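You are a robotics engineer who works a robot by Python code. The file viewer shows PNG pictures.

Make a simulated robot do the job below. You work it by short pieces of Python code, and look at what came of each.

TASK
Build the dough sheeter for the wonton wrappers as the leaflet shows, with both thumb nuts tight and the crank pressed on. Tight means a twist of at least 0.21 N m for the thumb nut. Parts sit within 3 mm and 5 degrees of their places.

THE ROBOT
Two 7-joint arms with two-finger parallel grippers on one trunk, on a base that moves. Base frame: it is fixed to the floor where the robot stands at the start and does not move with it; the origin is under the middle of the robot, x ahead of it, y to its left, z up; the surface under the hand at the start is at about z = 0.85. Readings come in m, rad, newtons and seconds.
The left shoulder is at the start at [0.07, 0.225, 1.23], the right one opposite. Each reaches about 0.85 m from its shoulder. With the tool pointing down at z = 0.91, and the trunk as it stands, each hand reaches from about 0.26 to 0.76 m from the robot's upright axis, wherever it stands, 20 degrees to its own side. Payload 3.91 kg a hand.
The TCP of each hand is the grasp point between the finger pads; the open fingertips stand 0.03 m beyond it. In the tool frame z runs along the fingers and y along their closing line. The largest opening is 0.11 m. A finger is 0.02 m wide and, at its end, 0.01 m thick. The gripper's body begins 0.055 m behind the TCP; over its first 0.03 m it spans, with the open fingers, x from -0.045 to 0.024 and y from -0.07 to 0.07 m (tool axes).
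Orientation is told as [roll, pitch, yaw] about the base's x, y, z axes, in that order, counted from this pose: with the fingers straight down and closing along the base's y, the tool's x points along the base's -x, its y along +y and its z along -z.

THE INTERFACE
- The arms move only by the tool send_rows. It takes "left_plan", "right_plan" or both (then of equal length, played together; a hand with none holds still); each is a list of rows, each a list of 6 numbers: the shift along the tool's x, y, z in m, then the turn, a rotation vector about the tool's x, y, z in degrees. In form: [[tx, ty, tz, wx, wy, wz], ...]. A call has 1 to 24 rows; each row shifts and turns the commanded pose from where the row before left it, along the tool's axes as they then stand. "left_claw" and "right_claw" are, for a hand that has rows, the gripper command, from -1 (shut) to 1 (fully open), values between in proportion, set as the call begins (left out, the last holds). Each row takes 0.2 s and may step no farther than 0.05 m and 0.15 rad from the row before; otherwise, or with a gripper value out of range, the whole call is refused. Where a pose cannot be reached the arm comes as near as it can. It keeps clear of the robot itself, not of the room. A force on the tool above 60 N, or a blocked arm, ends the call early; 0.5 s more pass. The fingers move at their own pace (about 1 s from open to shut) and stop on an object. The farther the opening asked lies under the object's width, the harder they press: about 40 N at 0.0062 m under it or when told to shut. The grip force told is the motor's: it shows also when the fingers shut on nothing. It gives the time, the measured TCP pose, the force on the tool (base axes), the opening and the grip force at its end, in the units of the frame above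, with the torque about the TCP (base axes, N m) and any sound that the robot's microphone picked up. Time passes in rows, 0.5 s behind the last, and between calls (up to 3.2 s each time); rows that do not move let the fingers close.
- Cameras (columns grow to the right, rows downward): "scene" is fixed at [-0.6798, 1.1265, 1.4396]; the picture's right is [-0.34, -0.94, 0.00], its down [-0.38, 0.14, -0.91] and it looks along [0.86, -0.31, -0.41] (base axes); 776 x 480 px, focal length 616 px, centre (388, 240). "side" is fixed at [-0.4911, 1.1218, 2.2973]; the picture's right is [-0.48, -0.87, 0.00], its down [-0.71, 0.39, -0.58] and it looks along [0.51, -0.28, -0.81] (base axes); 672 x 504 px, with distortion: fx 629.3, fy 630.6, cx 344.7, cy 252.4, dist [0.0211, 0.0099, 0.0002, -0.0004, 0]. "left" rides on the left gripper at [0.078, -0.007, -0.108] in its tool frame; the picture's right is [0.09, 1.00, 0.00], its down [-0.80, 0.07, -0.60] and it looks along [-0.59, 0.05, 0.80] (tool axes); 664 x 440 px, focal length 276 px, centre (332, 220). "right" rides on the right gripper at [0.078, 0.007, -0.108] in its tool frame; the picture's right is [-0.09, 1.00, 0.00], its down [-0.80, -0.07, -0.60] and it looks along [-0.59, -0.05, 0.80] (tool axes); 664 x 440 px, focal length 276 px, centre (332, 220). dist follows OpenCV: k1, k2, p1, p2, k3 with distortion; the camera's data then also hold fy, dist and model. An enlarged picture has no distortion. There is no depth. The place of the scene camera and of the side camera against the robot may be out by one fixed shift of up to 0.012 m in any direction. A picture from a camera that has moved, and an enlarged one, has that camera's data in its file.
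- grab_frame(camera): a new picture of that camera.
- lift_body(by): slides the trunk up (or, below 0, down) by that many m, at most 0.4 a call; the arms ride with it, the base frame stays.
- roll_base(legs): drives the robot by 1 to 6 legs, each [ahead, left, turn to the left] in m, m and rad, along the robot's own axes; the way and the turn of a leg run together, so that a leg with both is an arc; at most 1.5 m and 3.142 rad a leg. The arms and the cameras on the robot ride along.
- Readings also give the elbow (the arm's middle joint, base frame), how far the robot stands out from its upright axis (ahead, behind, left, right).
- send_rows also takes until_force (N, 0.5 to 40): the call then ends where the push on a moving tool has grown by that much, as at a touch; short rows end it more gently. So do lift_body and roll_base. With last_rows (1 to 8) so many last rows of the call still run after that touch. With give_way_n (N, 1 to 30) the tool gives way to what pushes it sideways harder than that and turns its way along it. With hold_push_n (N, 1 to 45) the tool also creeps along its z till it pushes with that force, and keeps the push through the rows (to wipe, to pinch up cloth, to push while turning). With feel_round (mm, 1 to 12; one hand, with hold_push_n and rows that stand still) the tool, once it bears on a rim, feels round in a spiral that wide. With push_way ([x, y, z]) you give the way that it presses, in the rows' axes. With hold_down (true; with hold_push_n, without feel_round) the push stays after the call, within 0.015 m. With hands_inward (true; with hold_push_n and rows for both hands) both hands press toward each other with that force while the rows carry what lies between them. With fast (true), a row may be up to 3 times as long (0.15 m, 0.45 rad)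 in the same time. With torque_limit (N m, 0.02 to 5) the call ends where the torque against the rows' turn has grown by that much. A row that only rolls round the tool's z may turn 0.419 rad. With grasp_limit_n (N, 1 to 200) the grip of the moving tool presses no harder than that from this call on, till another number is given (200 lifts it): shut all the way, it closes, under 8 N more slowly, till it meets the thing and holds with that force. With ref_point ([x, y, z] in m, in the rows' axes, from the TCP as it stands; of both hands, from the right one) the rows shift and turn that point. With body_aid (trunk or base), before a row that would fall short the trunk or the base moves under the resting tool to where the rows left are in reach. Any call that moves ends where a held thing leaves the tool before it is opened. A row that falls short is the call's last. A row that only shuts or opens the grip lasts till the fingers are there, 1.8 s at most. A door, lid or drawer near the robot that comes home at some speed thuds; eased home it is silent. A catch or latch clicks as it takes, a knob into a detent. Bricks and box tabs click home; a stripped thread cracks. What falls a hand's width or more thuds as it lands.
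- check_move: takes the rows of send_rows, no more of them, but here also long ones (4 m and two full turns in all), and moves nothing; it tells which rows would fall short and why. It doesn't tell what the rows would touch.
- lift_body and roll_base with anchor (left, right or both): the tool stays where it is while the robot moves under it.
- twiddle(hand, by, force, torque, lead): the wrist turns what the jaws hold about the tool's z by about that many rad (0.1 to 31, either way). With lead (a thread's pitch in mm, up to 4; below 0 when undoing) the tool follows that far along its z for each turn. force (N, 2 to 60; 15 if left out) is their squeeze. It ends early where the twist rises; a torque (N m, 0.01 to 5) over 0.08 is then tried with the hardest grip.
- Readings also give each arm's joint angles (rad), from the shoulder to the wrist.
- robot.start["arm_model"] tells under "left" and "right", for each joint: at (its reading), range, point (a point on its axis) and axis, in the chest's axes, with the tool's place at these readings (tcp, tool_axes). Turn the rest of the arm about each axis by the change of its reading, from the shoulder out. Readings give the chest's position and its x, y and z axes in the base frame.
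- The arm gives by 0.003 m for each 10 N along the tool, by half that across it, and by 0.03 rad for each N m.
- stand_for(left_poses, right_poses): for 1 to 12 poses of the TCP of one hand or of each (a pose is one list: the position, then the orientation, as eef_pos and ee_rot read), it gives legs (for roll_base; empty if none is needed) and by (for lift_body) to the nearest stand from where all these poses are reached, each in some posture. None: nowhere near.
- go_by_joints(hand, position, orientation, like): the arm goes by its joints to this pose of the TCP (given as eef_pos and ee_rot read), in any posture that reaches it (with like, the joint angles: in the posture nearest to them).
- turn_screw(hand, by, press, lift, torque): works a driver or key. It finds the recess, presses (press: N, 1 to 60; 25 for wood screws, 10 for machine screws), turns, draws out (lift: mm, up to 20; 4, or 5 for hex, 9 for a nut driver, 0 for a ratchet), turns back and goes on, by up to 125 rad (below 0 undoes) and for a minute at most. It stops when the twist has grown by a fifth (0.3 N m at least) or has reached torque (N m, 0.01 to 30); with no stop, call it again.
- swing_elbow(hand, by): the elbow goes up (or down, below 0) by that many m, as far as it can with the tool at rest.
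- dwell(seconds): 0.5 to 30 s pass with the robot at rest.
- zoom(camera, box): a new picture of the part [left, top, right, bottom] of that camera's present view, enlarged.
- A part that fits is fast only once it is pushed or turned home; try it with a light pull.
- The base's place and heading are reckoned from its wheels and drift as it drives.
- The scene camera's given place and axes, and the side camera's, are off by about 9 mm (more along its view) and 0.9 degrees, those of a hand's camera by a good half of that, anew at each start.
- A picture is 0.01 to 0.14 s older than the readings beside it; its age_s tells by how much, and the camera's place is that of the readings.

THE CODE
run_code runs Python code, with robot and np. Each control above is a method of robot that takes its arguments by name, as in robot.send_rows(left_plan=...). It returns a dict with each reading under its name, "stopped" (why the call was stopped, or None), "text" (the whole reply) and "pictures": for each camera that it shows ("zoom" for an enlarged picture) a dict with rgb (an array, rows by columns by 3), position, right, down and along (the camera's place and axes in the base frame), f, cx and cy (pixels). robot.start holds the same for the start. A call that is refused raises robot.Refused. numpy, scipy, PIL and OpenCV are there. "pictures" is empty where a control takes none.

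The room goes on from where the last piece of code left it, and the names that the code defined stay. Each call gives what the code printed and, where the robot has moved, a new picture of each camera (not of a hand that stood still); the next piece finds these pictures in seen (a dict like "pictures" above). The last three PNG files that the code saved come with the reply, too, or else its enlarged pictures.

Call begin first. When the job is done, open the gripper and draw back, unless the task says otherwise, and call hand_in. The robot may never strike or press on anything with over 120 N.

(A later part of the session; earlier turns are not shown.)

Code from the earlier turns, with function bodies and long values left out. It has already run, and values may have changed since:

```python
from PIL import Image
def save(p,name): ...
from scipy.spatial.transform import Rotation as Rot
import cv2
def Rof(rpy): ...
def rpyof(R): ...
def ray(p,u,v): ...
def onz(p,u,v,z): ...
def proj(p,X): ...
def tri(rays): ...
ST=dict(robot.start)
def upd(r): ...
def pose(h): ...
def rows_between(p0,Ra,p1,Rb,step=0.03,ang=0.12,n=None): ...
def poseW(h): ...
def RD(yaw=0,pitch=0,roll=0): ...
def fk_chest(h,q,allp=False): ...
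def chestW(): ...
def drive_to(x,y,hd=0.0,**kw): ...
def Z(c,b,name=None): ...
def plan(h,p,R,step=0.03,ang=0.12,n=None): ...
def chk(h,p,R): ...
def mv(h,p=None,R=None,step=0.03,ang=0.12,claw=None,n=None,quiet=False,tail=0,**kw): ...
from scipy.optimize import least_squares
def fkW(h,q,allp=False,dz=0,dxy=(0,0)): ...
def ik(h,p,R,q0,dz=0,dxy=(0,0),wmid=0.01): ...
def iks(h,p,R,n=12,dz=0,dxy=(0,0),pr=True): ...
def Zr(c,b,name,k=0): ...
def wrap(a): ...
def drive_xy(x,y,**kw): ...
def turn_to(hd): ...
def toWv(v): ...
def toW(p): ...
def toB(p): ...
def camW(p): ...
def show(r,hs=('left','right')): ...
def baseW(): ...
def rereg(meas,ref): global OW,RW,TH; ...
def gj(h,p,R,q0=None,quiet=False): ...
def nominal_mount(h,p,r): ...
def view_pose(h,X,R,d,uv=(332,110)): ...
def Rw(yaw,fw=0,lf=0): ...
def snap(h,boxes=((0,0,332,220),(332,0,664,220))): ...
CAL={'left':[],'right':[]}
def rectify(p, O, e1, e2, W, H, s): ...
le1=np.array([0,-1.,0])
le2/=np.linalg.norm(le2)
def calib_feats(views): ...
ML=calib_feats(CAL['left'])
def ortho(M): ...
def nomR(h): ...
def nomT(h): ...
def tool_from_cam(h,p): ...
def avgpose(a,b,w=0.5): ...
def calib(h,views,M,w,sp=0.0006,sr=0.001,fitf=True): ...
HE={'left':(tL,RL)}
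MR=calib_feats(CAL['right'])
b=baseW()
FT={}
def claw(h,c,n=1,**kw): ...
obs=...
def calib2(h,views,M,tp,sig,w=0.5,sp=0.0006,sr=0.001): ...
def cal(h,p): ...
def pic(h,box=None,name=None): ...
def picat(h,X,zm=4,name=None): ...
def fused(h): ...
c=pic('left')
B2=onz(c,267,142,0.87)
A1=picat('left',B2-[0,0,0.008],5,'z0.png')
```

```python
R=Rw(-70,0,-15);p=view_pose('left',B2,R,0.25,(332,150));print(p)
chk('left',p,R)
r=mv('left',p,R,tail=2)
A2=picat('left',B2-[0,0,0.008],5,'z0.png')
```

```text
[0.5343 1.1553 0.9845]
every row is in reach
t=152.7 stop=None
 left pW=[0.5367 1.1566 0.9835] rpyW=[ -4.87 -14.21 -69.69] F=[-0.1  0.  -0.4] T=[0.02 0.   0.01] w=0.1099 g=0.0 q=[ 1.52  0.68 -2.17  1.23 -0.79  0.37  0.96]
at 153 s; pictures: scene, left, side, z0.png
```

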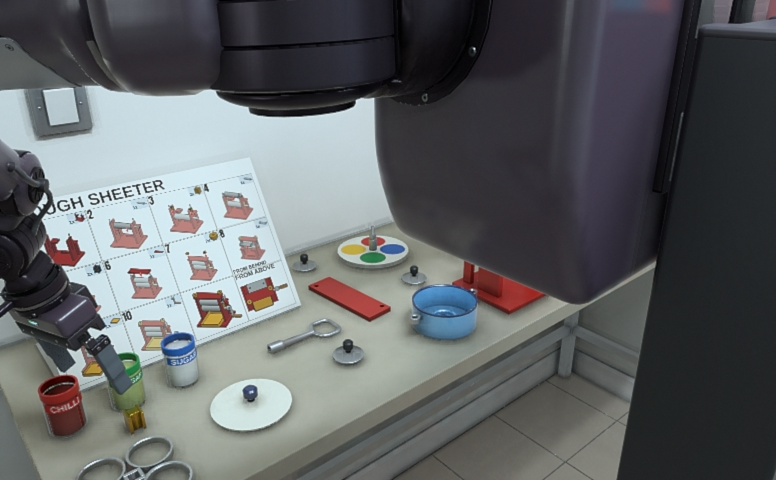

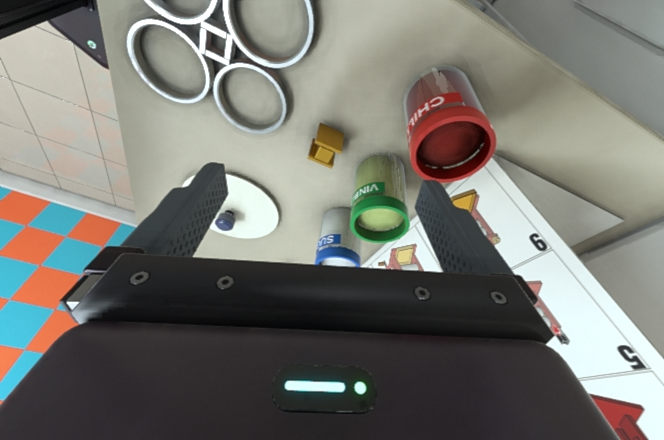

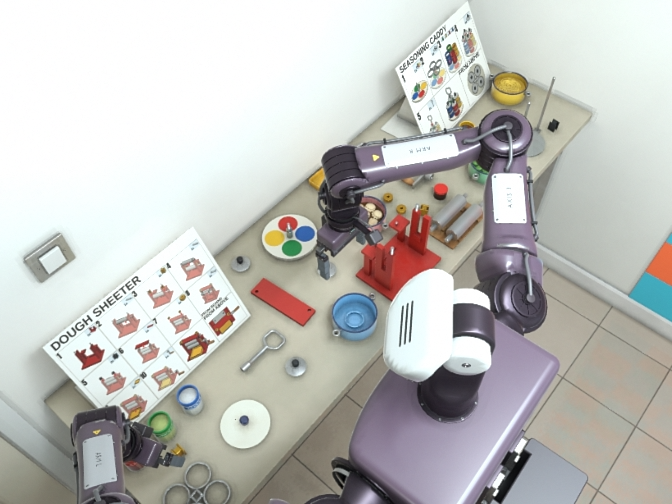

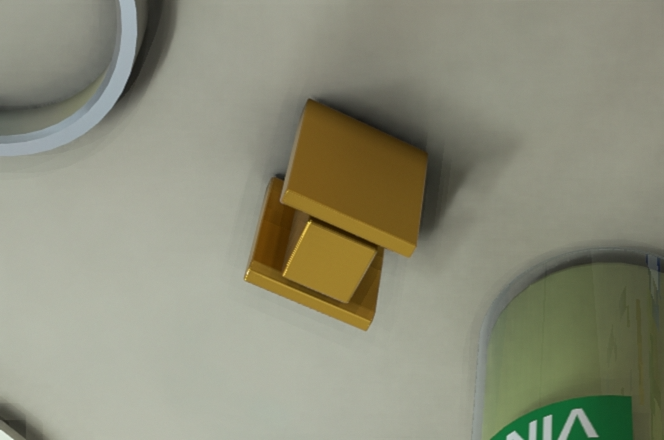

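```python
for n,a,b in [('-t-n',(287,181),(244,278)),('-t+n',(279,308),(368,330)),('+t-n',(411,192),(284,190)),('+t+n',(396,318),(416,245)),('bot+t-n',(406,134),(309,98)),
 ('w+t-n',(383,221),(311,220)),('w+t+n',(378,288),(376,249)),('w-t-n',(310,216),(283,276)),('w-t+n',(304,284),(347,302))]:
    X,e=tri([ray(A1,*a),ray(A2,*b)]);print(n,X,np.round(e[0]*1000,2))
print([onz(A1,*uv,0.876) for uv in[(303,182),(295,309),(395,191),(381,317)]])
```

```text
-t-n [0.5309 1.1012 0.8761] 0.08
-t+n [0.5549 1.1012 0.8759] 0.1
+t-n [0.5305 1.1222 0.8773] 0.09
+t+n [0.5545 1.1222 0.8765] 0.04
bot+t-n [0.5309 1.1223 0.8485] 0.08
w+t-n [0.5367 1.118  0.876 ] 0.05
w+t+n [0.5488 1.1184 0.8768] 0.07
w-t-n [0.5367 1.1055 0.8767] 0.05
w-t+n [0.5492 1.1054 0.8765] 0.24
[array([0.531 , 1.1039, 0.876 ]), array([0.5547, 1.1041, 0.876 ]), array([0.5311, 1.1195, 0.876 ]), array([0.5549, 1.1195, 0.876 ])]
at 153 s; pictures: none, as the robot has not moved
```

```python
def mvf(h,p,R,step=0.02,ang=0.12,claw=None,tail=1,quiet=False,n=None,**kw):
    "move using the fused pose as the start"
    p0,Ra=fused(h)
    if p is None: p=p0
    if R is None: R=Ra
    rows=rows_between(p0,Ra,np.array(p,float),R,step,ang,n)+[[0]*6]*tail
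    for i in range(0,len(rows),24):
        a={h+'_plan':rows[i:i+24]}
        if claw is not None: a[h+'_claw']=claw
        r=upd(robot.send_rows(**a,**kw))
        if r['stopped']: break
    p1,R1=fused(h)
    if not quiet:
        show(r,(h,)); print('  fused',p1,'err mm',((p1-p)*1000).round(1),'deg',np.degrees(Rot.from_matrix(R1@R.T).as_rotvec()).round(2))
    return r
def cw(w): return float(np.clip(w/0.055-1,-1,1))
BB=np.array([0.5427,1.1117,0.8765])
r=mvf('left',[BB[0],BB[1],0.985],RD(0.5),claw=cw(0.045))
r=mvf('left',[BB[0],BB[1],0.92],RD(0.5))
picat('left',BB,3,'z0.png');
```

```text
t=155.7 stop=None
 left pW=[0.5435 1.1102 0.9877] rpyW=[0.17 0.   0.9 ] F=[0.4 0.  0.2] T=[0.03 0.03 0.06] w=0.0449 g=0.1 q=[ 1.39  0.52 -1.89  1.18 -1.13  0.    2.23]
  fused [0.5432 1.1107 0.9873] err mm [ 0.5 -1.   2.3] deg [0.13 0.05 0.38]
t=157.1 stop=None
 left pW=[0.5416 1.1107 0.9197] rpyW=[0.11 0.23 0.21] F=[-0.3  0.3  0.2] T=[-0.02 -0.   -0.06] w=0.0449 g=0.2 q=[ 1.28  0.43 -1.95  0.99 -1.01  0.04  2.17]
  fused [0.5412 1.1114 0.9193] err mm [-1.5 -0.3 -0.7] deg [ 0.06  0.18 -0.21]
at 157 s; pictures: scene, left, side, z0.png
```

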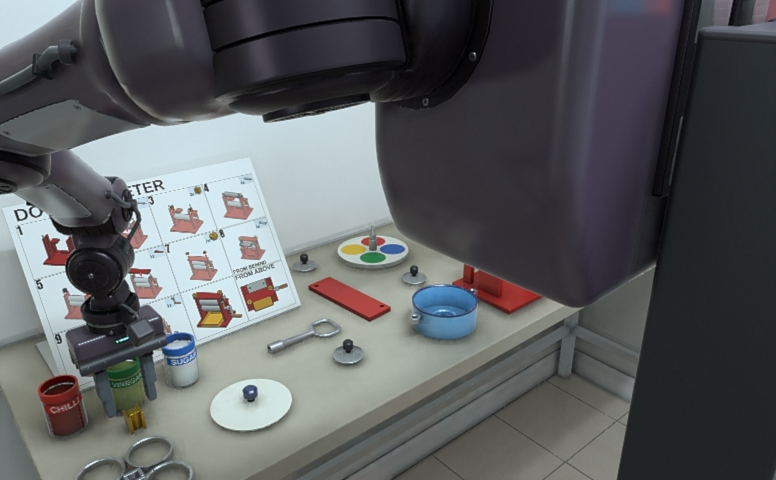

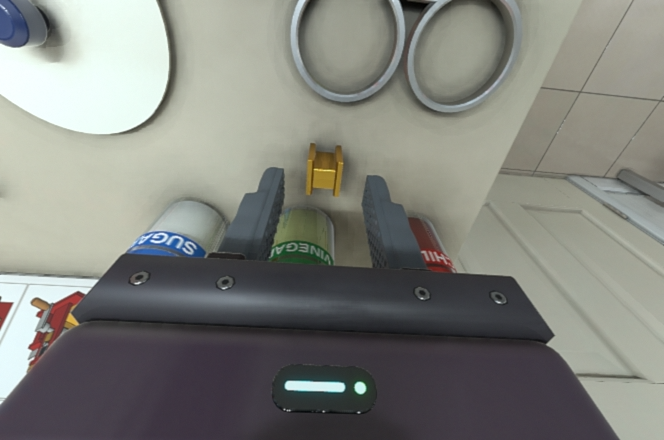

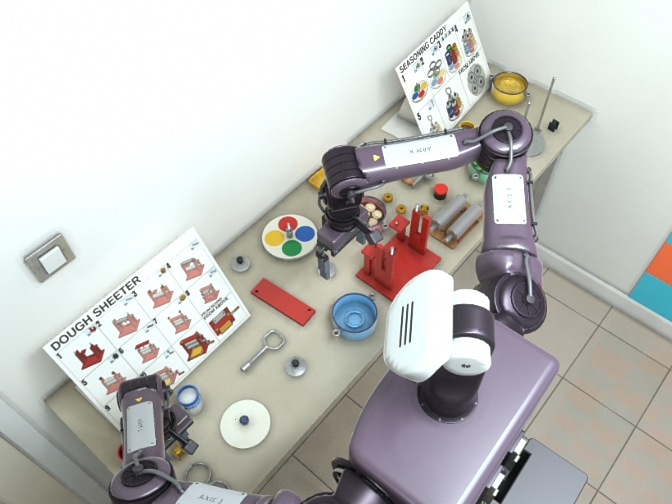

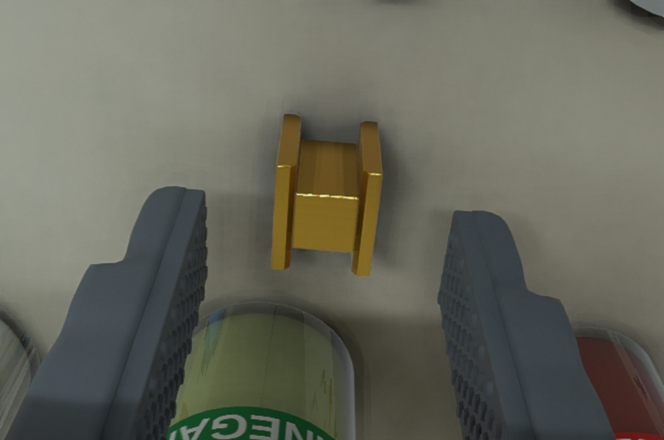

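```python
r=mvf('left',[BB[0],BB[1],0.8935],RD(0.5),step=0.01,until_force=8)
r=claw('left',-1,6,grasp_limit_n=30);show(r,('left',))
G1=picat('left',BB,4,'z0.png')
r=mvf('left',[BB[0]-0.005,BB[1],0.96],RD(0.5))
G2=picat('left',fused('left')[0]-[0,0,0.025],4,'z1.png')
```

```text
t=158.9 stop=None
 left pW=[0.5421 1.1115 0.8919] rpyW=[-0.17 -0.11  0.27] F=[-1.3 -0.   1.2] T=[-0.01  0.02 -0.03] w=0.0449 g=0.0 q=[ 1.22  0.38 -1.96  0.88 -0.96  0.05  2.13]
  fused [0.5422 1.1122 0.8914] err mm [-0.5  0.5 -2.1] deg [-0.19 -0.13 -0.19]
t=161.5 stop=None
 left pW=[0.5448 1.1132 0.8912] rpyW=[-0.11  0.06  0.39] F=[-0.1  0.   0.3] T=[ 0.01 -0.05  0.02] w=0.0206 g=27.8 q=[ 1.22  0.38 -1.96  0.87 -0.96  0.06  2.13]
t=163.1 stop=stopped in row 5 (left hand): the held thing left the tool; the commanded pose is now the measured one
 left pW=[0.5364 1.1112 0.9607] rpyW=[-0.11  0.    0.39] F=[-0.3 -0.7  0.4] T=[-0.01 -0.    0.  ] w=0.0074 g=0.1 q=[ 1.36  0.52 -1.92  1.16 -1.08  0.    2.22]
 >stopped in row 5 (left hand): the held thing left the tool; the commanded pose is now the measured one
  fused [0.5371 1.1109 0.9613] err mm [-0.6 -0.8  1.3] deg [-0.11 -0.05 -0.1 ]
at 163 s; pictures: scene, left, side, z0.png, z1.png
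```

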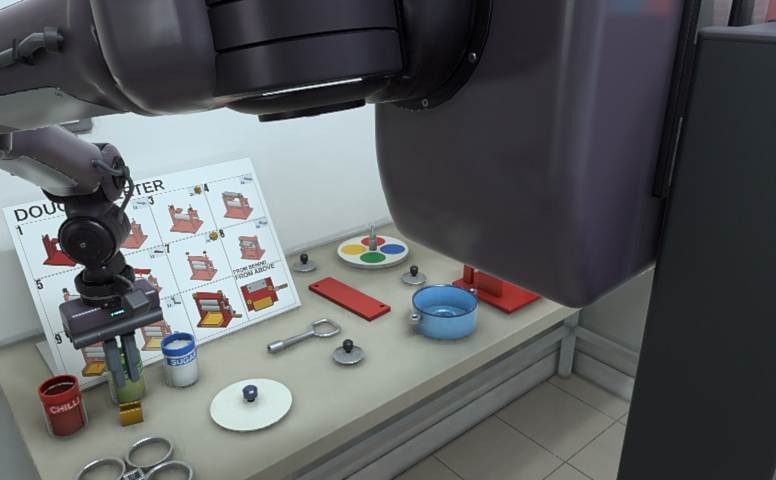

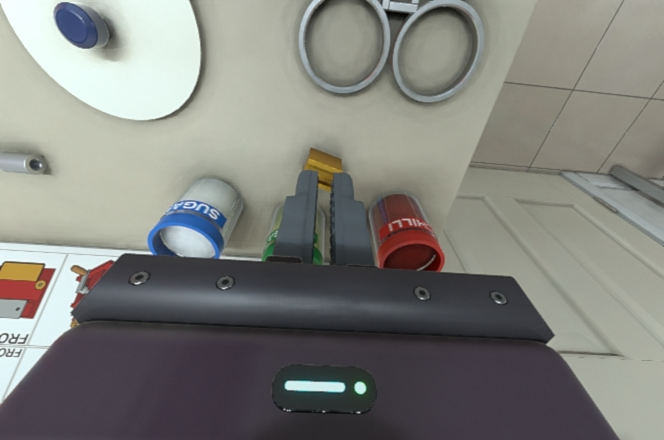

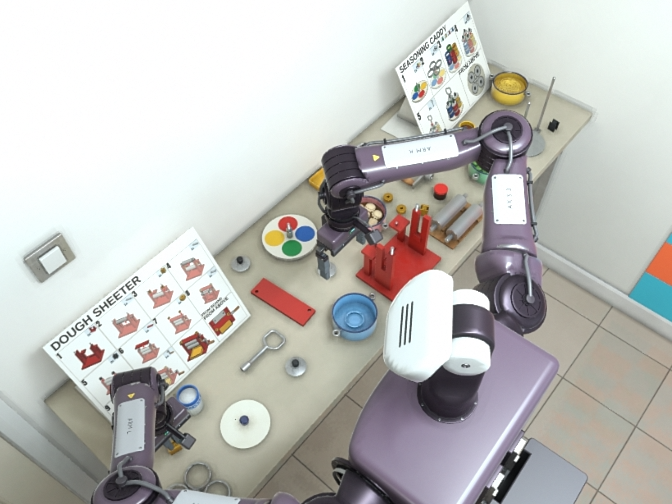

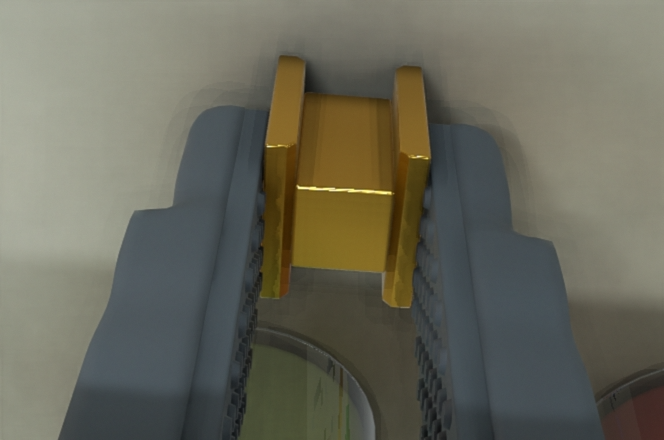

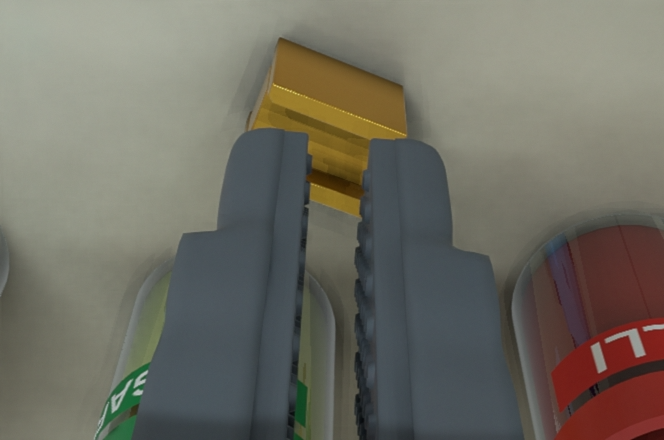

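```python
print(ST['text'][-400:])
r=mvf('left',[BB[0]-0.02,BB[1],0.975],RD(0.5),claw=1,tail=3)
A1=picat('left',BB-[0,0,0.015],5,'z0.png')
Z('scene',[100,380,200,445],'z1.png');
```

```text
the tool's z of: [5.585, -1.047]
trunk travel left (down, up): [-0.921, 0.019]
robot x, y, heading: [-0.2858, 0.8368, 0.463]
stands out: [0.601, 0.265, 0.433, 0.54]
chest position: [-0.2819, 0.8365, 1.4267]
chest axes: [[0.8925, 0.4511, -0.0047], [-0.4511, 0.8925, 0.0005], [0.0044, 0.0017, 1.0]]
stopped in row 5 (left hand): the held thing left the tool; the commanded pose is now the measured one
t=164.5 stop=None
 left pW=[0.5229 1.1121 0.9743] rpyW=[-0.11  0.    0.39] F=[-1.   0.6 -0.7] T=[0.02 0.01 0.  ] w=0.1099 g=0.1 q=[ 1.38  0.57 -1.9   1.26 -1.1  -0.03  2.25]
  fused [0.5232 1.1134 0.9741] err mm [ 0.5  1.7 -0.9] deg [-0.06 -0.01 -0.13]
at 164 s; pictures: scene, left, side, z0.png, z1.png
```

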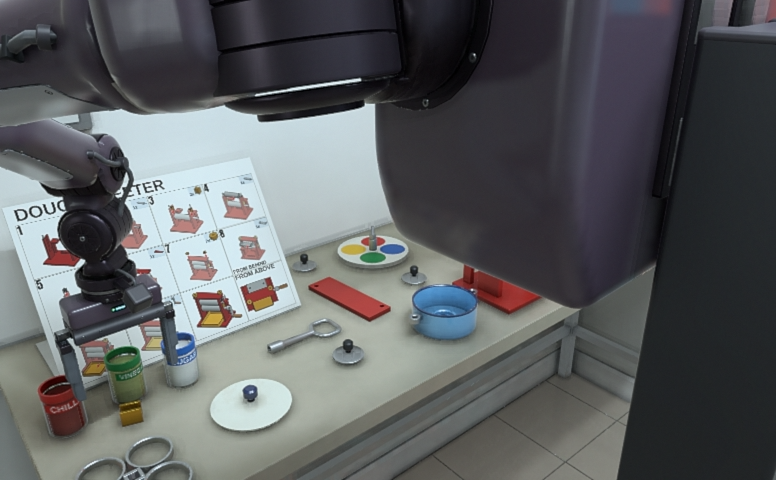

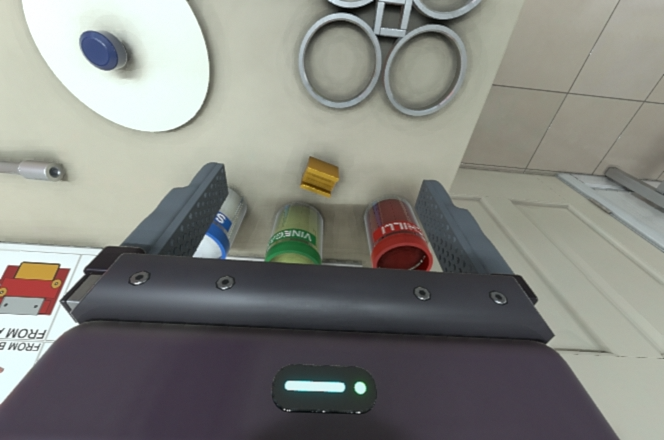

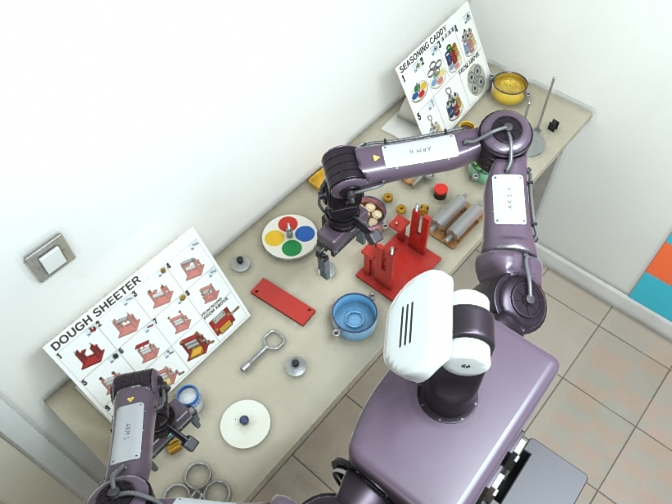

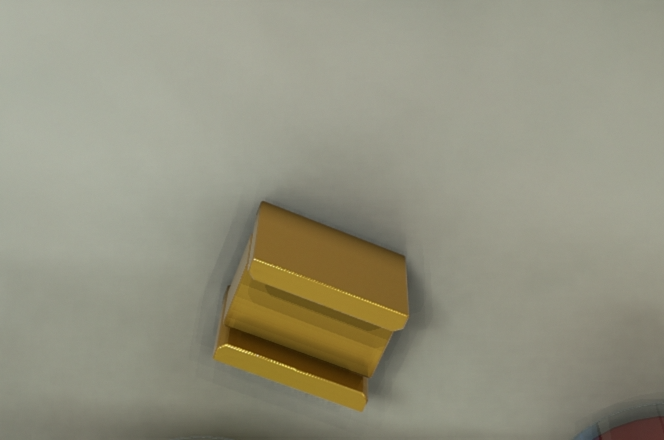

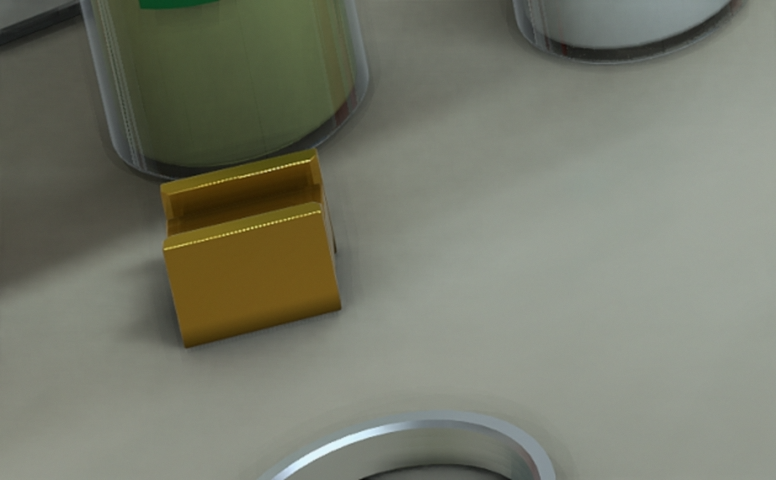

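```python
P=[onz(A1,*uv,0.873) for uv in[(254,259),(408,316),(214,357),(362,410)]];print(np.array(P))
print('bottom',[onz(A1,*uv,0.849) for uv in[(262,202),(406,257)]])
c=pic('left',[230,140,420,266],'z0.png')
cc=np.mean(P,0);d=(P[1]-P[0]+P[3]-P[2])/2;print(cc,np.degrees(np.arctan2(d[1],d[0])),np.linalg.norm(d))
for uv in[(275,212),(290,203),(305,203),(322,210)]: print(onz(pic('left'),*uv,0.849))
```

```text
[[0.546  1.1005 0.873 ]
 [0.5541 1.1272 0.873 ]
 [0.5652 1.0944 0.873 ]
 [0.5736 1.1211 0.873 ]]
bottom [array([0.5462, 1.1004, 0.849 ]), array([0.5545, 1.1275, 0.849 ])]
[0.5597 1.1108 0.873 ] 72.85015563567197 0.027934526124802662
[0.6107 1.0677 0.849 ]
[0.5982 1.0831 0.849 ]
[0.5968 1.0981 0.849 ]
[0.6037 1.1158 0.849 ]
at 164 s; pictures: z0.png
```

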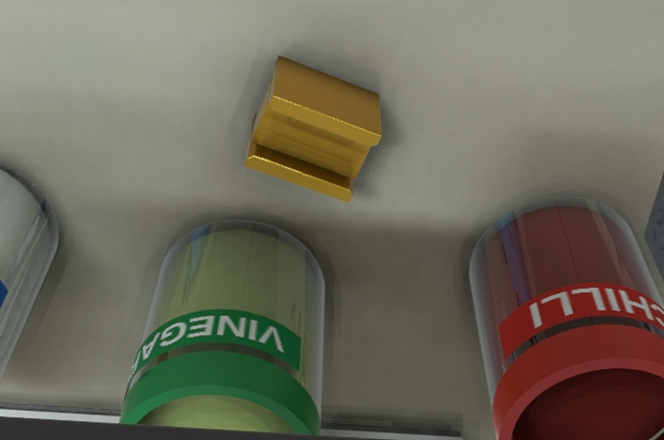

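```python
BB=np.array([0.5597,1.1108,0.873]);Rg=RD(-17.15)
r=mvf('left',[BB[0],BB[1],0.96],Rg,claw=cw(0.05),quiet=True)
r=mvf('left',[BB[0],BB[1],0.91],Rg)
r=mvf('left',[BB[0],BB[1],0.8835],Rg,step=0.01,until_force=8)
r=claw('left',-1,6,grasp_limit_n=20);show(r,('left',))
G1=pic('left',[270,130,380,203],'z0.png')
r=mvf('left',fused('left')[0]+[0,0,0.004],None,tail=5)
G2=pic('left',[270,130,380,203],'z1.png')
r=upd(robot.dwell(seconds=3));show(r,('left',))
G3=pic('left',[270,130,380,203],'z2.png')
```

```text
t=167.6 stop=None
 left pW=[0.5607 1.109  0.9088] rpyW=[  0.23  -0.29 -17.15] F=[-0.3 -0.1 -0.5] T=[ 0.01 -0.    0.04] w=0.05 g=0.0 q=[ 1.26  0.34 -2.    0.84 -0.98  0.11  1.83]
  fused [0.5608 1.1103 0.9087] err mm [ 1.1 -0.5 -1.3] deg [ 0.06 -0.32  0.01]
t=169.0 stop=None
 left pW=[0.5591 1.1122 0.883 ] rpyW=[  0.    -0.17 -16.75] F=[ 0.5 -0.1 -0.2] T=[0.02 0.01 0.02] w=0.05 g=0.1 q=[ 1.2   0.28 -2.    0.72 -0.94  0.13  1.8 ]
  fused [0.5589 1.1119 0.8826] err mm [-0.8  1.1 -0.9] deg [ 0.   -0.21  0.38]
t=171.5 stop=None
 left pW=[0.5601 1.1105 0.882 ] rpyW=[  0.17   0.11 -16.75] F=[ 0.9 -0.2 -0.5] T=[-0.02 -0.04  0.02] w=0.0284 g=19.5 q=[ 1.2   0.27 -2.01  0.7  -0.94  0.14  1.8 ]
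t=172.8 stop=None
 left pW=[0.5594 1.1109 0.8859] rpyW=[  0.17   0.11 -16.75] F=[ 0.6 -0.4 -0.4] T=[-0.04 -0.04  0.02] w=0.0284 g=20.6 q=[ 1.23  0.29 -2.06  0.75 -0.93  0.16  1.85]
  fused [0.5594 1.1107 0.8862] err mm [ 0.   0.5 -0.1] deg [ 0.   -0.06 -0.03]
t=175.8 stop=None
 left pW=[0.5594 1.1109 0.8859] rpyW=[  0.17   0.11 -16.75] F=[-0.8 -0.5 -0.8] T=[-0.   -0.01 -0.01] w=0.0284 g=19.9 q=[ 1.23  0.29 -2.06  0.75 -0.93  0.16  1.85]
at 176 s; pictures: scene, left, side, z0.png, z1.png, z2.png
```

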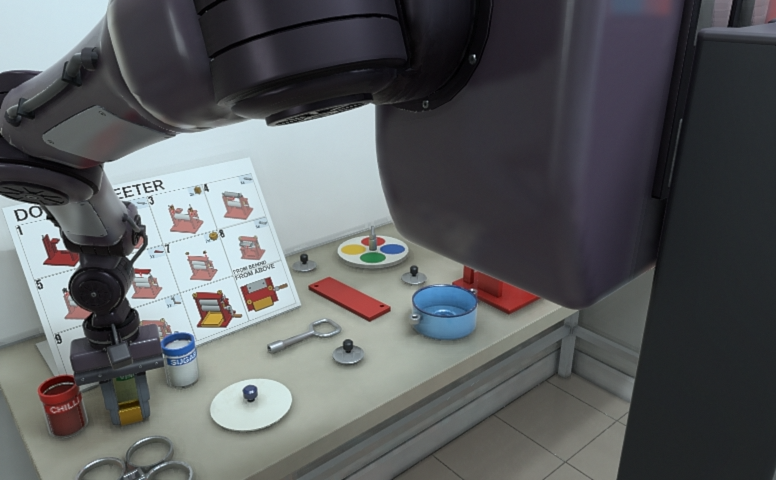

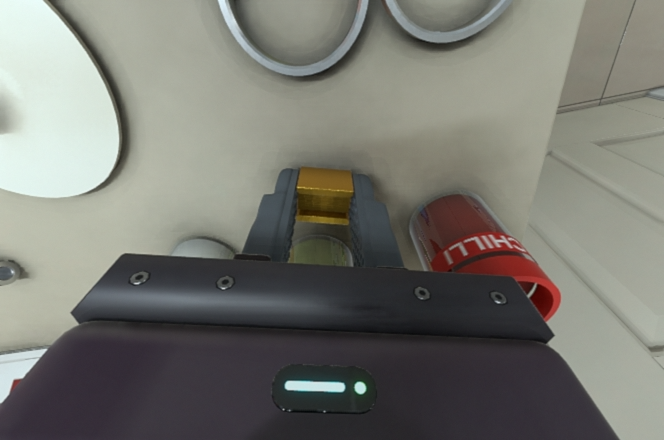

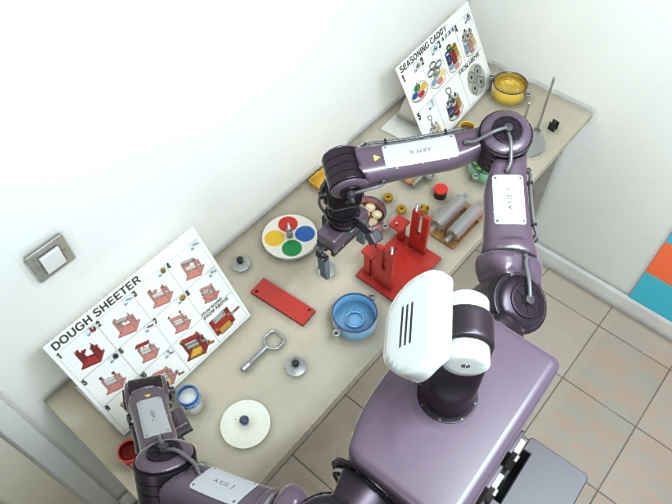

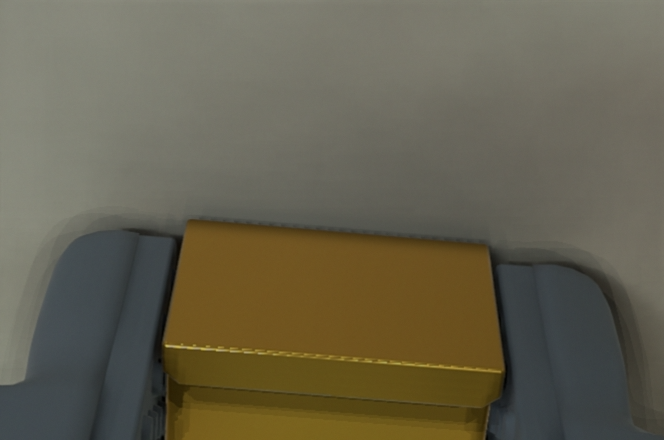

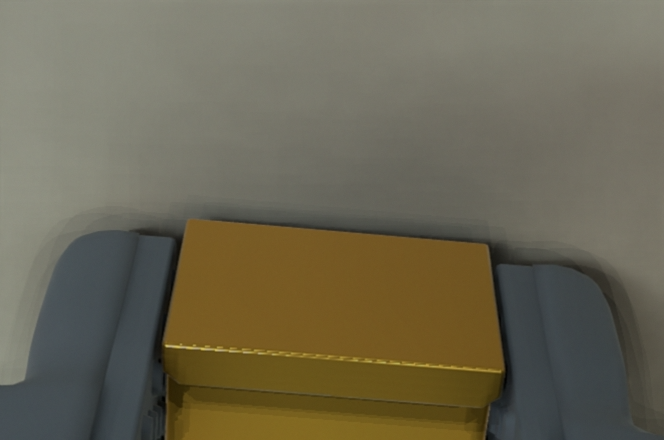

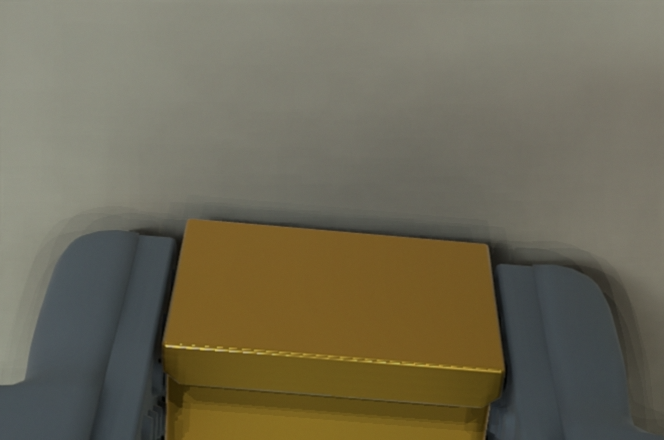

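```python
r=mvf('left',[0.535,1.105,0.895],None,step=0.008)
r=mvf('left',[0.52,1.08,0.93],RD(-17),step=0.01)
G3=pic('left',[270,130,380,203],'z2.png')
c=pic('right',None,'z0.png')
for n,uv,z in[('white',(546,77),0.855),('whiteL',(505,90),0.855),('small',(425,94),0.853),('smallR',(443,94),0.853),('key',(473,147),0.858),('edge',(300,10),0.849)]: print(n,onz(c,*uv,z))
for R in [Rw(-180,60),Rw(-180,-30),Rw(-180,50),Rw(-180,-40),Rw(0,45),Rw(0,-45)]:
    p=np.array([0.42,0.885,0.865])-0.02*R[:,2];print(R[:,2]);iks('left',p,R,n=8)
```

```text
t=177.2 stop=None
 left pW=[0.5331 1.1056 0.8971] rpyW=[  0.17   0.11 -16.75] F=[ 0.5 -0.  -1. ] T=[-0.    0.02 -0.01] w=0.0284 g=19.2 q=[ 1.26  0.4  -2.02  0.98 -0.94  0.05  1.91]
  fused [0.534 1.106 0.897] err mm [-1.  1.  2.] deg [ 0.01 -0.01 -0.05]
t=179.3 stop=None
 left pW=[0.5205 1.0797 0.9297] rpyW=[  0.    -0.23 -17.32] F=[-0.6 -0.2 -1.4] T=[ 0.02 -0.06 -0.01] w=0.0284 g=20.2 q=[ 1.32  0.45 -1.97  1.16 -1.01 -0.02  1.99]
  fused [0.5206 1.0807 0.9296] err mm [ 0.6  0.7 -0.4] deg [-0.12 -0.27 -0.32]
white [0.4746 0.9645 0.855 ]
whiteL [0.4888 0.9058 0.855 ]
small [0.4851 0.7787 0.853 ]
smallR [0.4874 0.808  0.853 ]
key [0.5806 0.874  0.858 ]
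edge [0.3608 0.5916 0.849 ]
[ 0.866  0.    -0.5  ]
left [ 0.41  0.2  -1.86  1.2   1.14 -0.81 -2.25] margin 0.32 elbow [0.17 1.15 1.15]
left [-0.41 -0.25 -0.46  1.35  0.45  0.08  2.97] margin 0.03 elbow [-0.03  1.02  1.15]
[-0.5    0.    -0.866]
left [ 0.61 -0.4  -0.24  0.45  0.68 -1.64  2.89] margin 0.00 elbow [0.24 0.99 1.21]
[ 0.766   0.     -0.6428]
left [ 0.51  0.28 -1.85  1.37  0.89 -0.99 -2.11] margin 0.58 elbow [0.2  1.17 1.17]
left [-0.38 -0.23 -0.52  1.43  0.54 -0.2   2.97] margin 0.04 elbow [-0.03  1.02  1.15]
[-0.6428  0.     -0.766 ]
[ 0.7071  0.     -0.7071]
left [ 0.13  0.23 -1.29  1.42  0.83 -0.77  0.56] margin 0.63 elbow [0.1  1.15 1.13]
left [ 1.23 -0.18 -2.53  1.43 -0.75 -1.01 -3.  ] margin 0.00 elbow [0.33 1.04 1.31]
[-0.7071  0.     -0.7071]
at 179 s; pictures: scene, left, side, z2.png, z0.png
```

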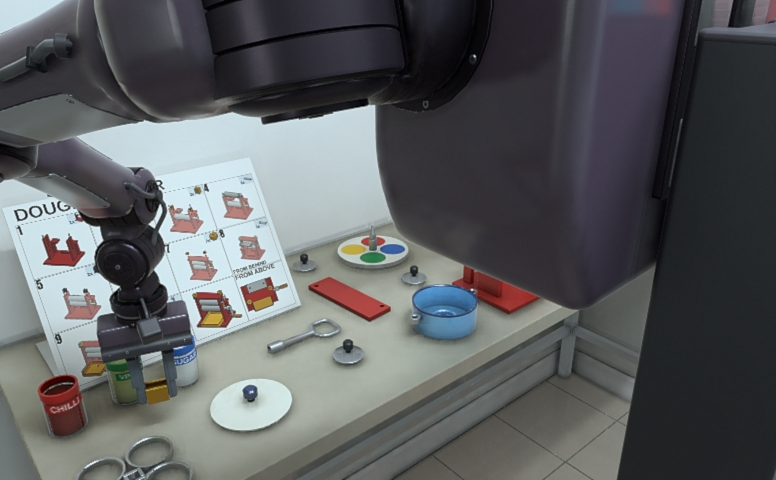

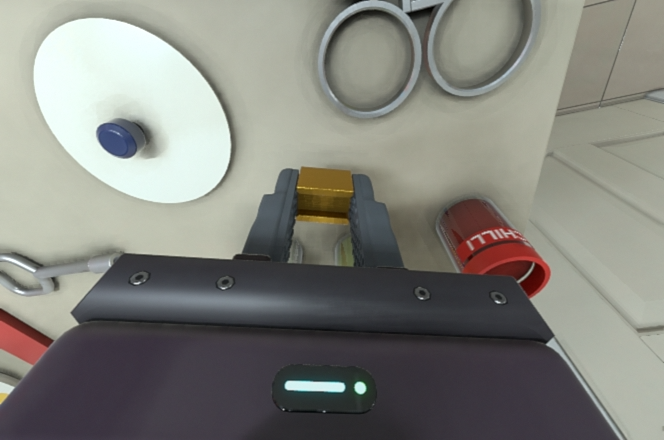

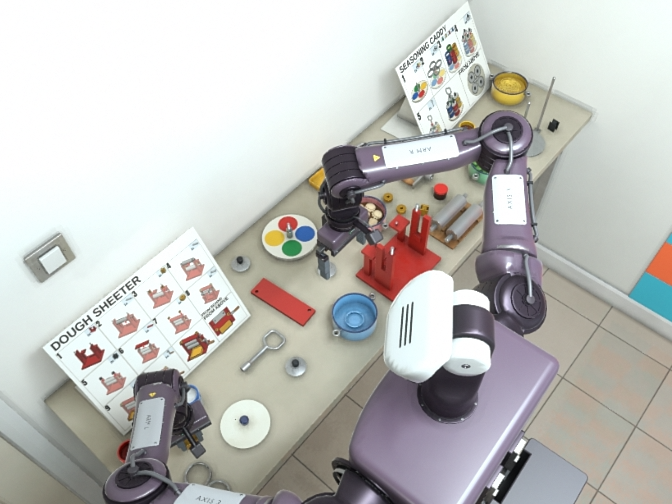

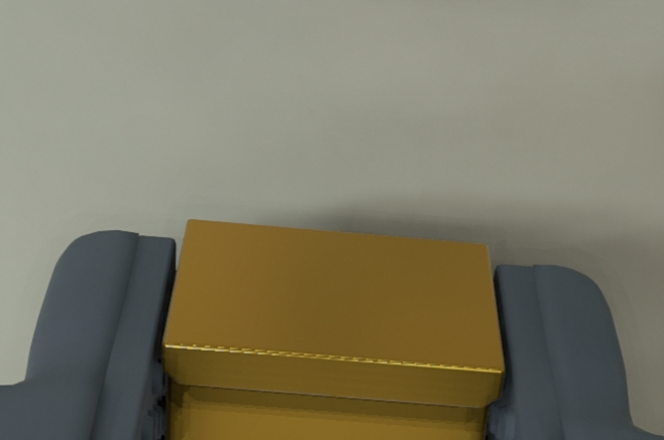

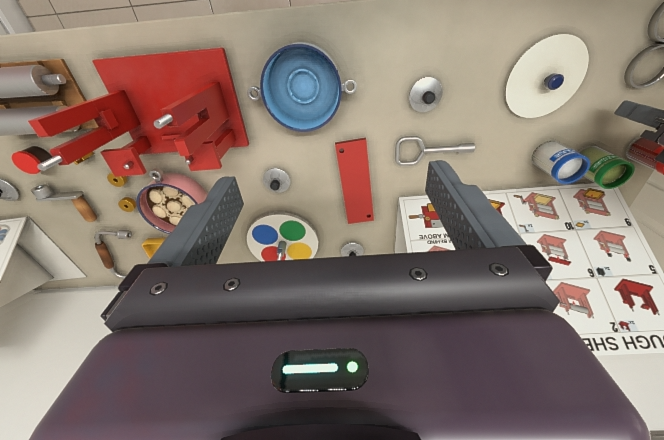

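```python
for dz in(0,-0.12):
  for lab,R in [('-90,+45',Rw(-90,0,45)),('-90,-45',Rw(-90,0,-45)),('-90,+30',Rw(-90,0,30)),('-90,-60',Rw(-90,0,-60)),('-180 f90',Rw(-180,90)),('-180 f75',Rw(-180,75)),('-180 f-15',Rw(-180,-15))]:
    p=np.array([0.39,0.85,0.863])-0.02*R[:,2];print(dz,lab,R[:,2]);iks('left',p,R,n=6,dz=dz)
```

```text
0 -90,+45 [ 0.      0.7071 -0.7071]
0 -90,-45 [ 0.     -0.7071 -0.7071]
left [ 0.56  0.47 -1.26  1.29 -0.7   0.01  0.3 ] margin 0.76 elbow [0.21 1.23 1.2 ]
left [ 0.16  0.15 -0.41  1.19 -1.1  -0.48 -0.24] margin 0.36 elbow [0.12 1.14 1.14]
0 -90,+30 [ 0.     0.5   -0.866]
left [ 0.44 -0.23 -1.07  0.85 -0.08 -1.71 -0.52] margin 0.17 elbow [0.19 1.02 1.17]
0 -90,-60 [ 0.    -0.866 -0.5  ]
left [ 0.51  0.46 -1.25  1.13 -0.64  0.37  0.18] margin 0.82 elbow [0.2  1.22 1.19]
left [ 0.35  0.34 -0.84  1.04 -0.94  0.18 -0.1 ] margin 0.53 elbow [0.17 1.19 1.16]
0 -180 f90 [ 1.  0. -0.]
left [-0.1  -0.4  -0.48  0.49  0.84  1.01 -2.82] margin 0.00 elbow [0.06 0.98 1.15]
left [-0.25 -0.4  -0.14  0.76  0.02  1.04  2.74] margin 0.00 elbow [0.01 0.98 1.16]
0 -180 f75 [ 0.9659  0.     -0.2588]
left [-0.04 -0.1  -1.25  0.83  1.18  0.05 -2.55] margin 0.28 elbow [0.06 1.05 1.13]
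left [-0.42 -0.37 -0.33  1.1   0.29  0.6   2.88] margin 0.03 elbow [-0.03  0.98  1.17]
0 -180 f-15 [-0.2588  0.     -0.9659]
left [ 1.09 -0.14 -1.93  0.81 -1.19  0.06 -0.61] margin 0.26 elbow [0.32 1.05 1.28]
left [ 0.28 -0.37 -0.54  0.91  0.98 -1.56  2.78] margin 0.03 elbow [0.16 0.99 1.17]
-0.12 -90,+45 [ 0.      0.7071 -0.7071]
-0.12 -90,-45 [ 0.     -0.7071 -0.7071]
left [ 0.76  0.67 -1.33  1.71 -0.76 -0.05  0.64] margin 0.70 elbow [0.23 1.28 1.13]
-0.12 -90,+30 [ 0.     0.5   -0.866]
-0.12 -90,-60 [ 0.    -0.866 -0.5  ]
left [ 0.59  0.69 -1.21  1.62 -0.66  0.21  0.46] margin 0.80 elbow [0.2  1.28 1.11]
-0.12 -180 f90 [ 1.  0. -0.]
left [-0.2  -0.01 -1.13  1.27  1.17  0.33 -2.87] margin 0.14 elbow [0.01 1.08 1.01]
left [-0.56 -0.27 -0.54  1.42  0.37  0.67  2.87] margin 0.13 elbow [-0.07  1.01  1.05]
left [ 1.01 -0.21 -2.53  1.41 -0.46 -2.01 -0.2 ] margin 0.00 elbow [0.3  1.04 1.14]
-0.12 -180 f75 [ 0.9659  0.     -0.2588]
left [ 1.02 -0.05 -2.26  1.58 -0.8  -1.87 -0.1 ] margin 0.14 elbow [0.31 1.08 1.14]
left [-0.55 -0.17 -0.72  1.61  0.63  0.25  2.93] margin 0.08 elbow [-0.08  1.03  1.05]
left [-0.15  0.09 -1.24  1.5   1.19 -0.08 -2.99] margin 0.02 elbow [0.02 1.11 1.01]
-0.12 -180 f-15 [-0.2588  0.     -0.9659]
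left [ 1.5  -0.04 -2.07  1.31 -1.13  0.31 -0.23] margin 0.34 elbow [0.36 1.08 1.28]
at 179 s; pictures: none, as the robot has not moved
```

```python
r=mvf('left',[0.46,1.08,0.95],RD(-45),step=0.01)
r=drive_xy(0.0,0.66);show(r)
for lf in(55,45,-35,-45):
    R=Rw(-90,0,lf);p=np.array([0.39,0.85,0.863])-0.02*R[:,2];print(lf);iks('left',p,R,n=6)
c=pic('left',None,'z0.png')
```

```text
t=181.0 stop=None
 left pW=[0.4602 1.079  0.9511] rpyW=[ -0.17   0.   -44.88] F=[ 0.2 -0.2 -0.5] T=[-0.01  0.    0.  ] w=0.0284 g=19.7 q=[ 1.41  0.58 -2.07  1.5  -0.98 -0.09  1.68]
  fused [0.4607 1.0787 0.9514] err mm [ 0.7 -1.3  1.4] deg [-0.13  0.13  0.03]
base [-0.0032  0.6612  0.0367] None
t=183.4 stop=None
 left pW=[0.4625 0.8624 0.9522] rpyW=[ -0.06   0.11 -44.65] F=[-0.1 -0.4  0. ] T=[0.04 0.01 0.01] w=0.0284 g=19.7 q=[ 1.41  0.58 -2.07  1.5  -0.98 -0.09  1.68]
 right pW=[0.4541 0.4112 1.2215] rpyW=[0.23 0.29 0.44] F=[-1.2 -0.4  0.2] T=[-0.03  0.01 -0.01] w=0.1098 g=0.0 q=[ 2.08  0.98 -2.    1.95 -1.46  0.26  2.52]
55
left [ 0.44  0.17 -1.25  1.06 -0.05 -1.9  -0.55] margin 0.11 elbow [0.2  0.92 1.16]
45
left [ 0.37  0.26 -1.13  1.24 -0.03 -1.83 -0.63] margin 0.18 elbow [0.17 0.95 1.16]
left [ 1.09 -0.2  -2.42  0.85 -1.47 -0.18  1.31] margin 0.00 elbow [0.32 0.82 1.28]
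-35
left [ 0.7   0.9  -1.44  1.4  -0.72  0.2   0.27] margin 0.74 elbow [0.19 1.11 1.28]
left [ 0.43  0.82 -0.99  1.35 -0.95  0.05  0.08] margin 0.52 elbow [0.16 1.1  1.24]
left [ 0.27 -0.4   1.08  1.3  -1.12 -1.69 -1.41] margin 0.00 elbow [0.15 0.79 1.16]
-45
left [ 0.61  0.87 -1.33  1.26 -0.75  0.41  0.15] margin 0.72 elbow [0.18 1.1  1.26]
left [ 0.41 -0.4   1.32  1.2  -0.98 -1.8  -1.67] margin 0.01 elbow [0.18 0.79 1.17]
at 183 s; pictures: scene, right, left, side, z0.png
```

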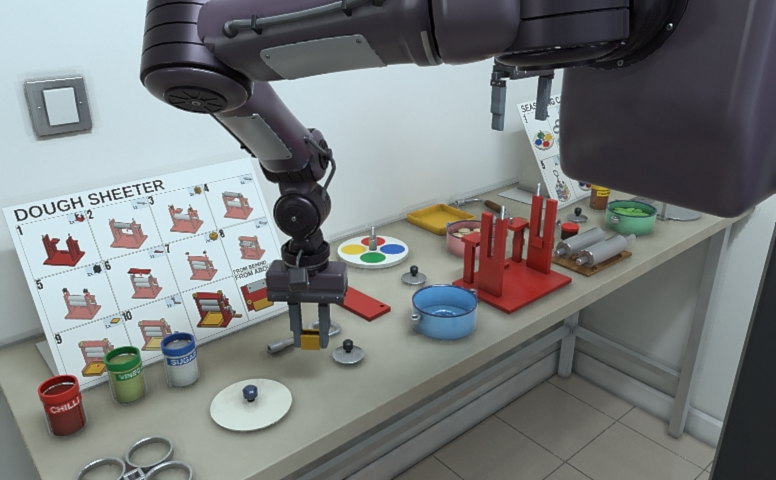

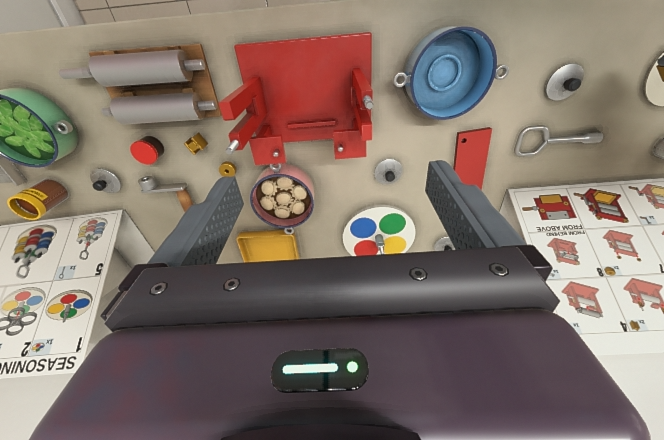

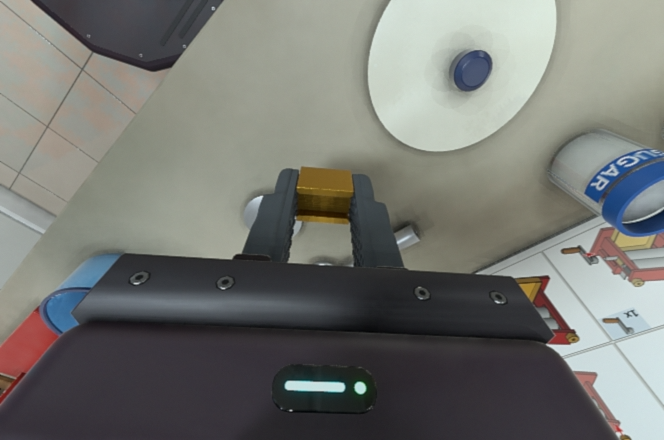

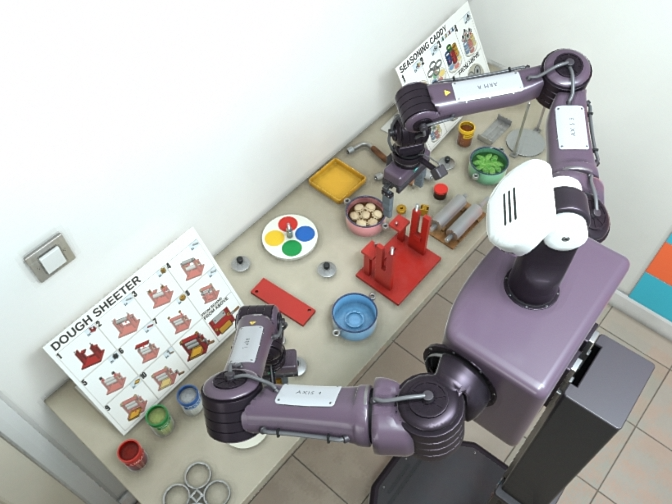

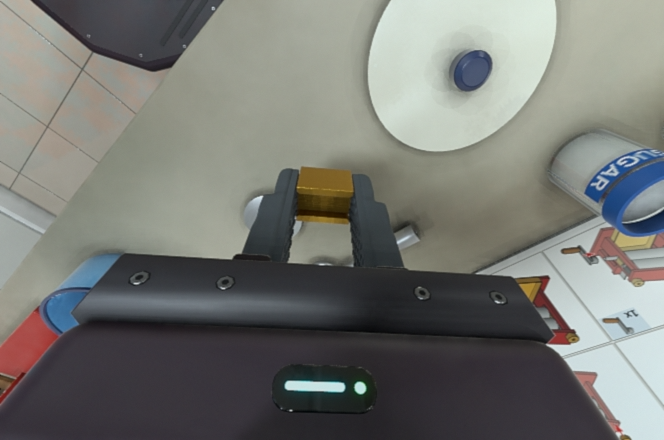

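```python
print([onz(c,*uv,0.849) for uv in[(218,12),(165,78),(45,228)]])
r=mvf('left',[0.395,0.85,0.93],RD(-90),step=0.012)
r=mvf('left',[0.395,0.85,0.89],RD(-90),step=0.012)
r=mvf('left',[0.395,0.85,0.878],RD(-90),step=0.002,until_force=3)
```

```text
[array([0.3571, 0.8641, 0.849 ]), array([0.3564, 0.8058, 0.849 ]), array([0.3544, 0.598 , 0.849 ])]
t=185.1 stop=None
 left pW=[0.3931 0.8502 0.9292] rpyW=[ -0.11   0.   -90.14] F=[ 0.1 -0.8 -0.6] T=[ 0.04 -0.01 -0.02] w=0.0284 g=19.3 q=[ 1.41  0.6  -2.19  1.69 -0.87 -0.22  1.02]
  fused [0.3935 0.8503 0.9294] err mm [-1.5  0.3 -0.6] deg [-0.03  0.18 -0.13]
t=186.3 stop=None
 left pW=[0.3958 0.851  0.8905] rpyW=[  0.4    0.   -90.03] F=[-0.7 -0.5 -1.5] T=[-0.04 -0.01 -0.02] w=0.0284 g=19.2 q=[ 1.29  0.57 -2.15  1.58 -0.83 -0.25  0.94]
  fused [0.3958 0.8514 0.8905] err mm [0.8 1.4 0.5] deg [-0.01 -0.36 -0.  ]
t=188.0 stop=stopped in row 6 (left hand): the force on the tool changed by as much as was asked; the commanded pose now lies on the row's line, as far along as the tool got
 left pW=[0.3958 0.849  0.8823] rpyW=[ -0.11  -0.23 -89.86] F=[ 1.1  0.2 -0.8] T=[-0.03  0.   -0.01] w=0.0284 g=19.7 q=[ 1.27  0.56 -2.15  1.55 -0.81 -0.24  0.93]
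 >stopped in row 6 (left hand): the force on the tool changed by as much as was asked; the commanded pose now lies on the row's line, as far along as the tool got
  fused [0.3961 0.8494 0.8821] err mm [ 1.1 -0.6  4.1] deg [-0.3   0.12  0.05]
at 188 s; pictures: scene, left, side
```

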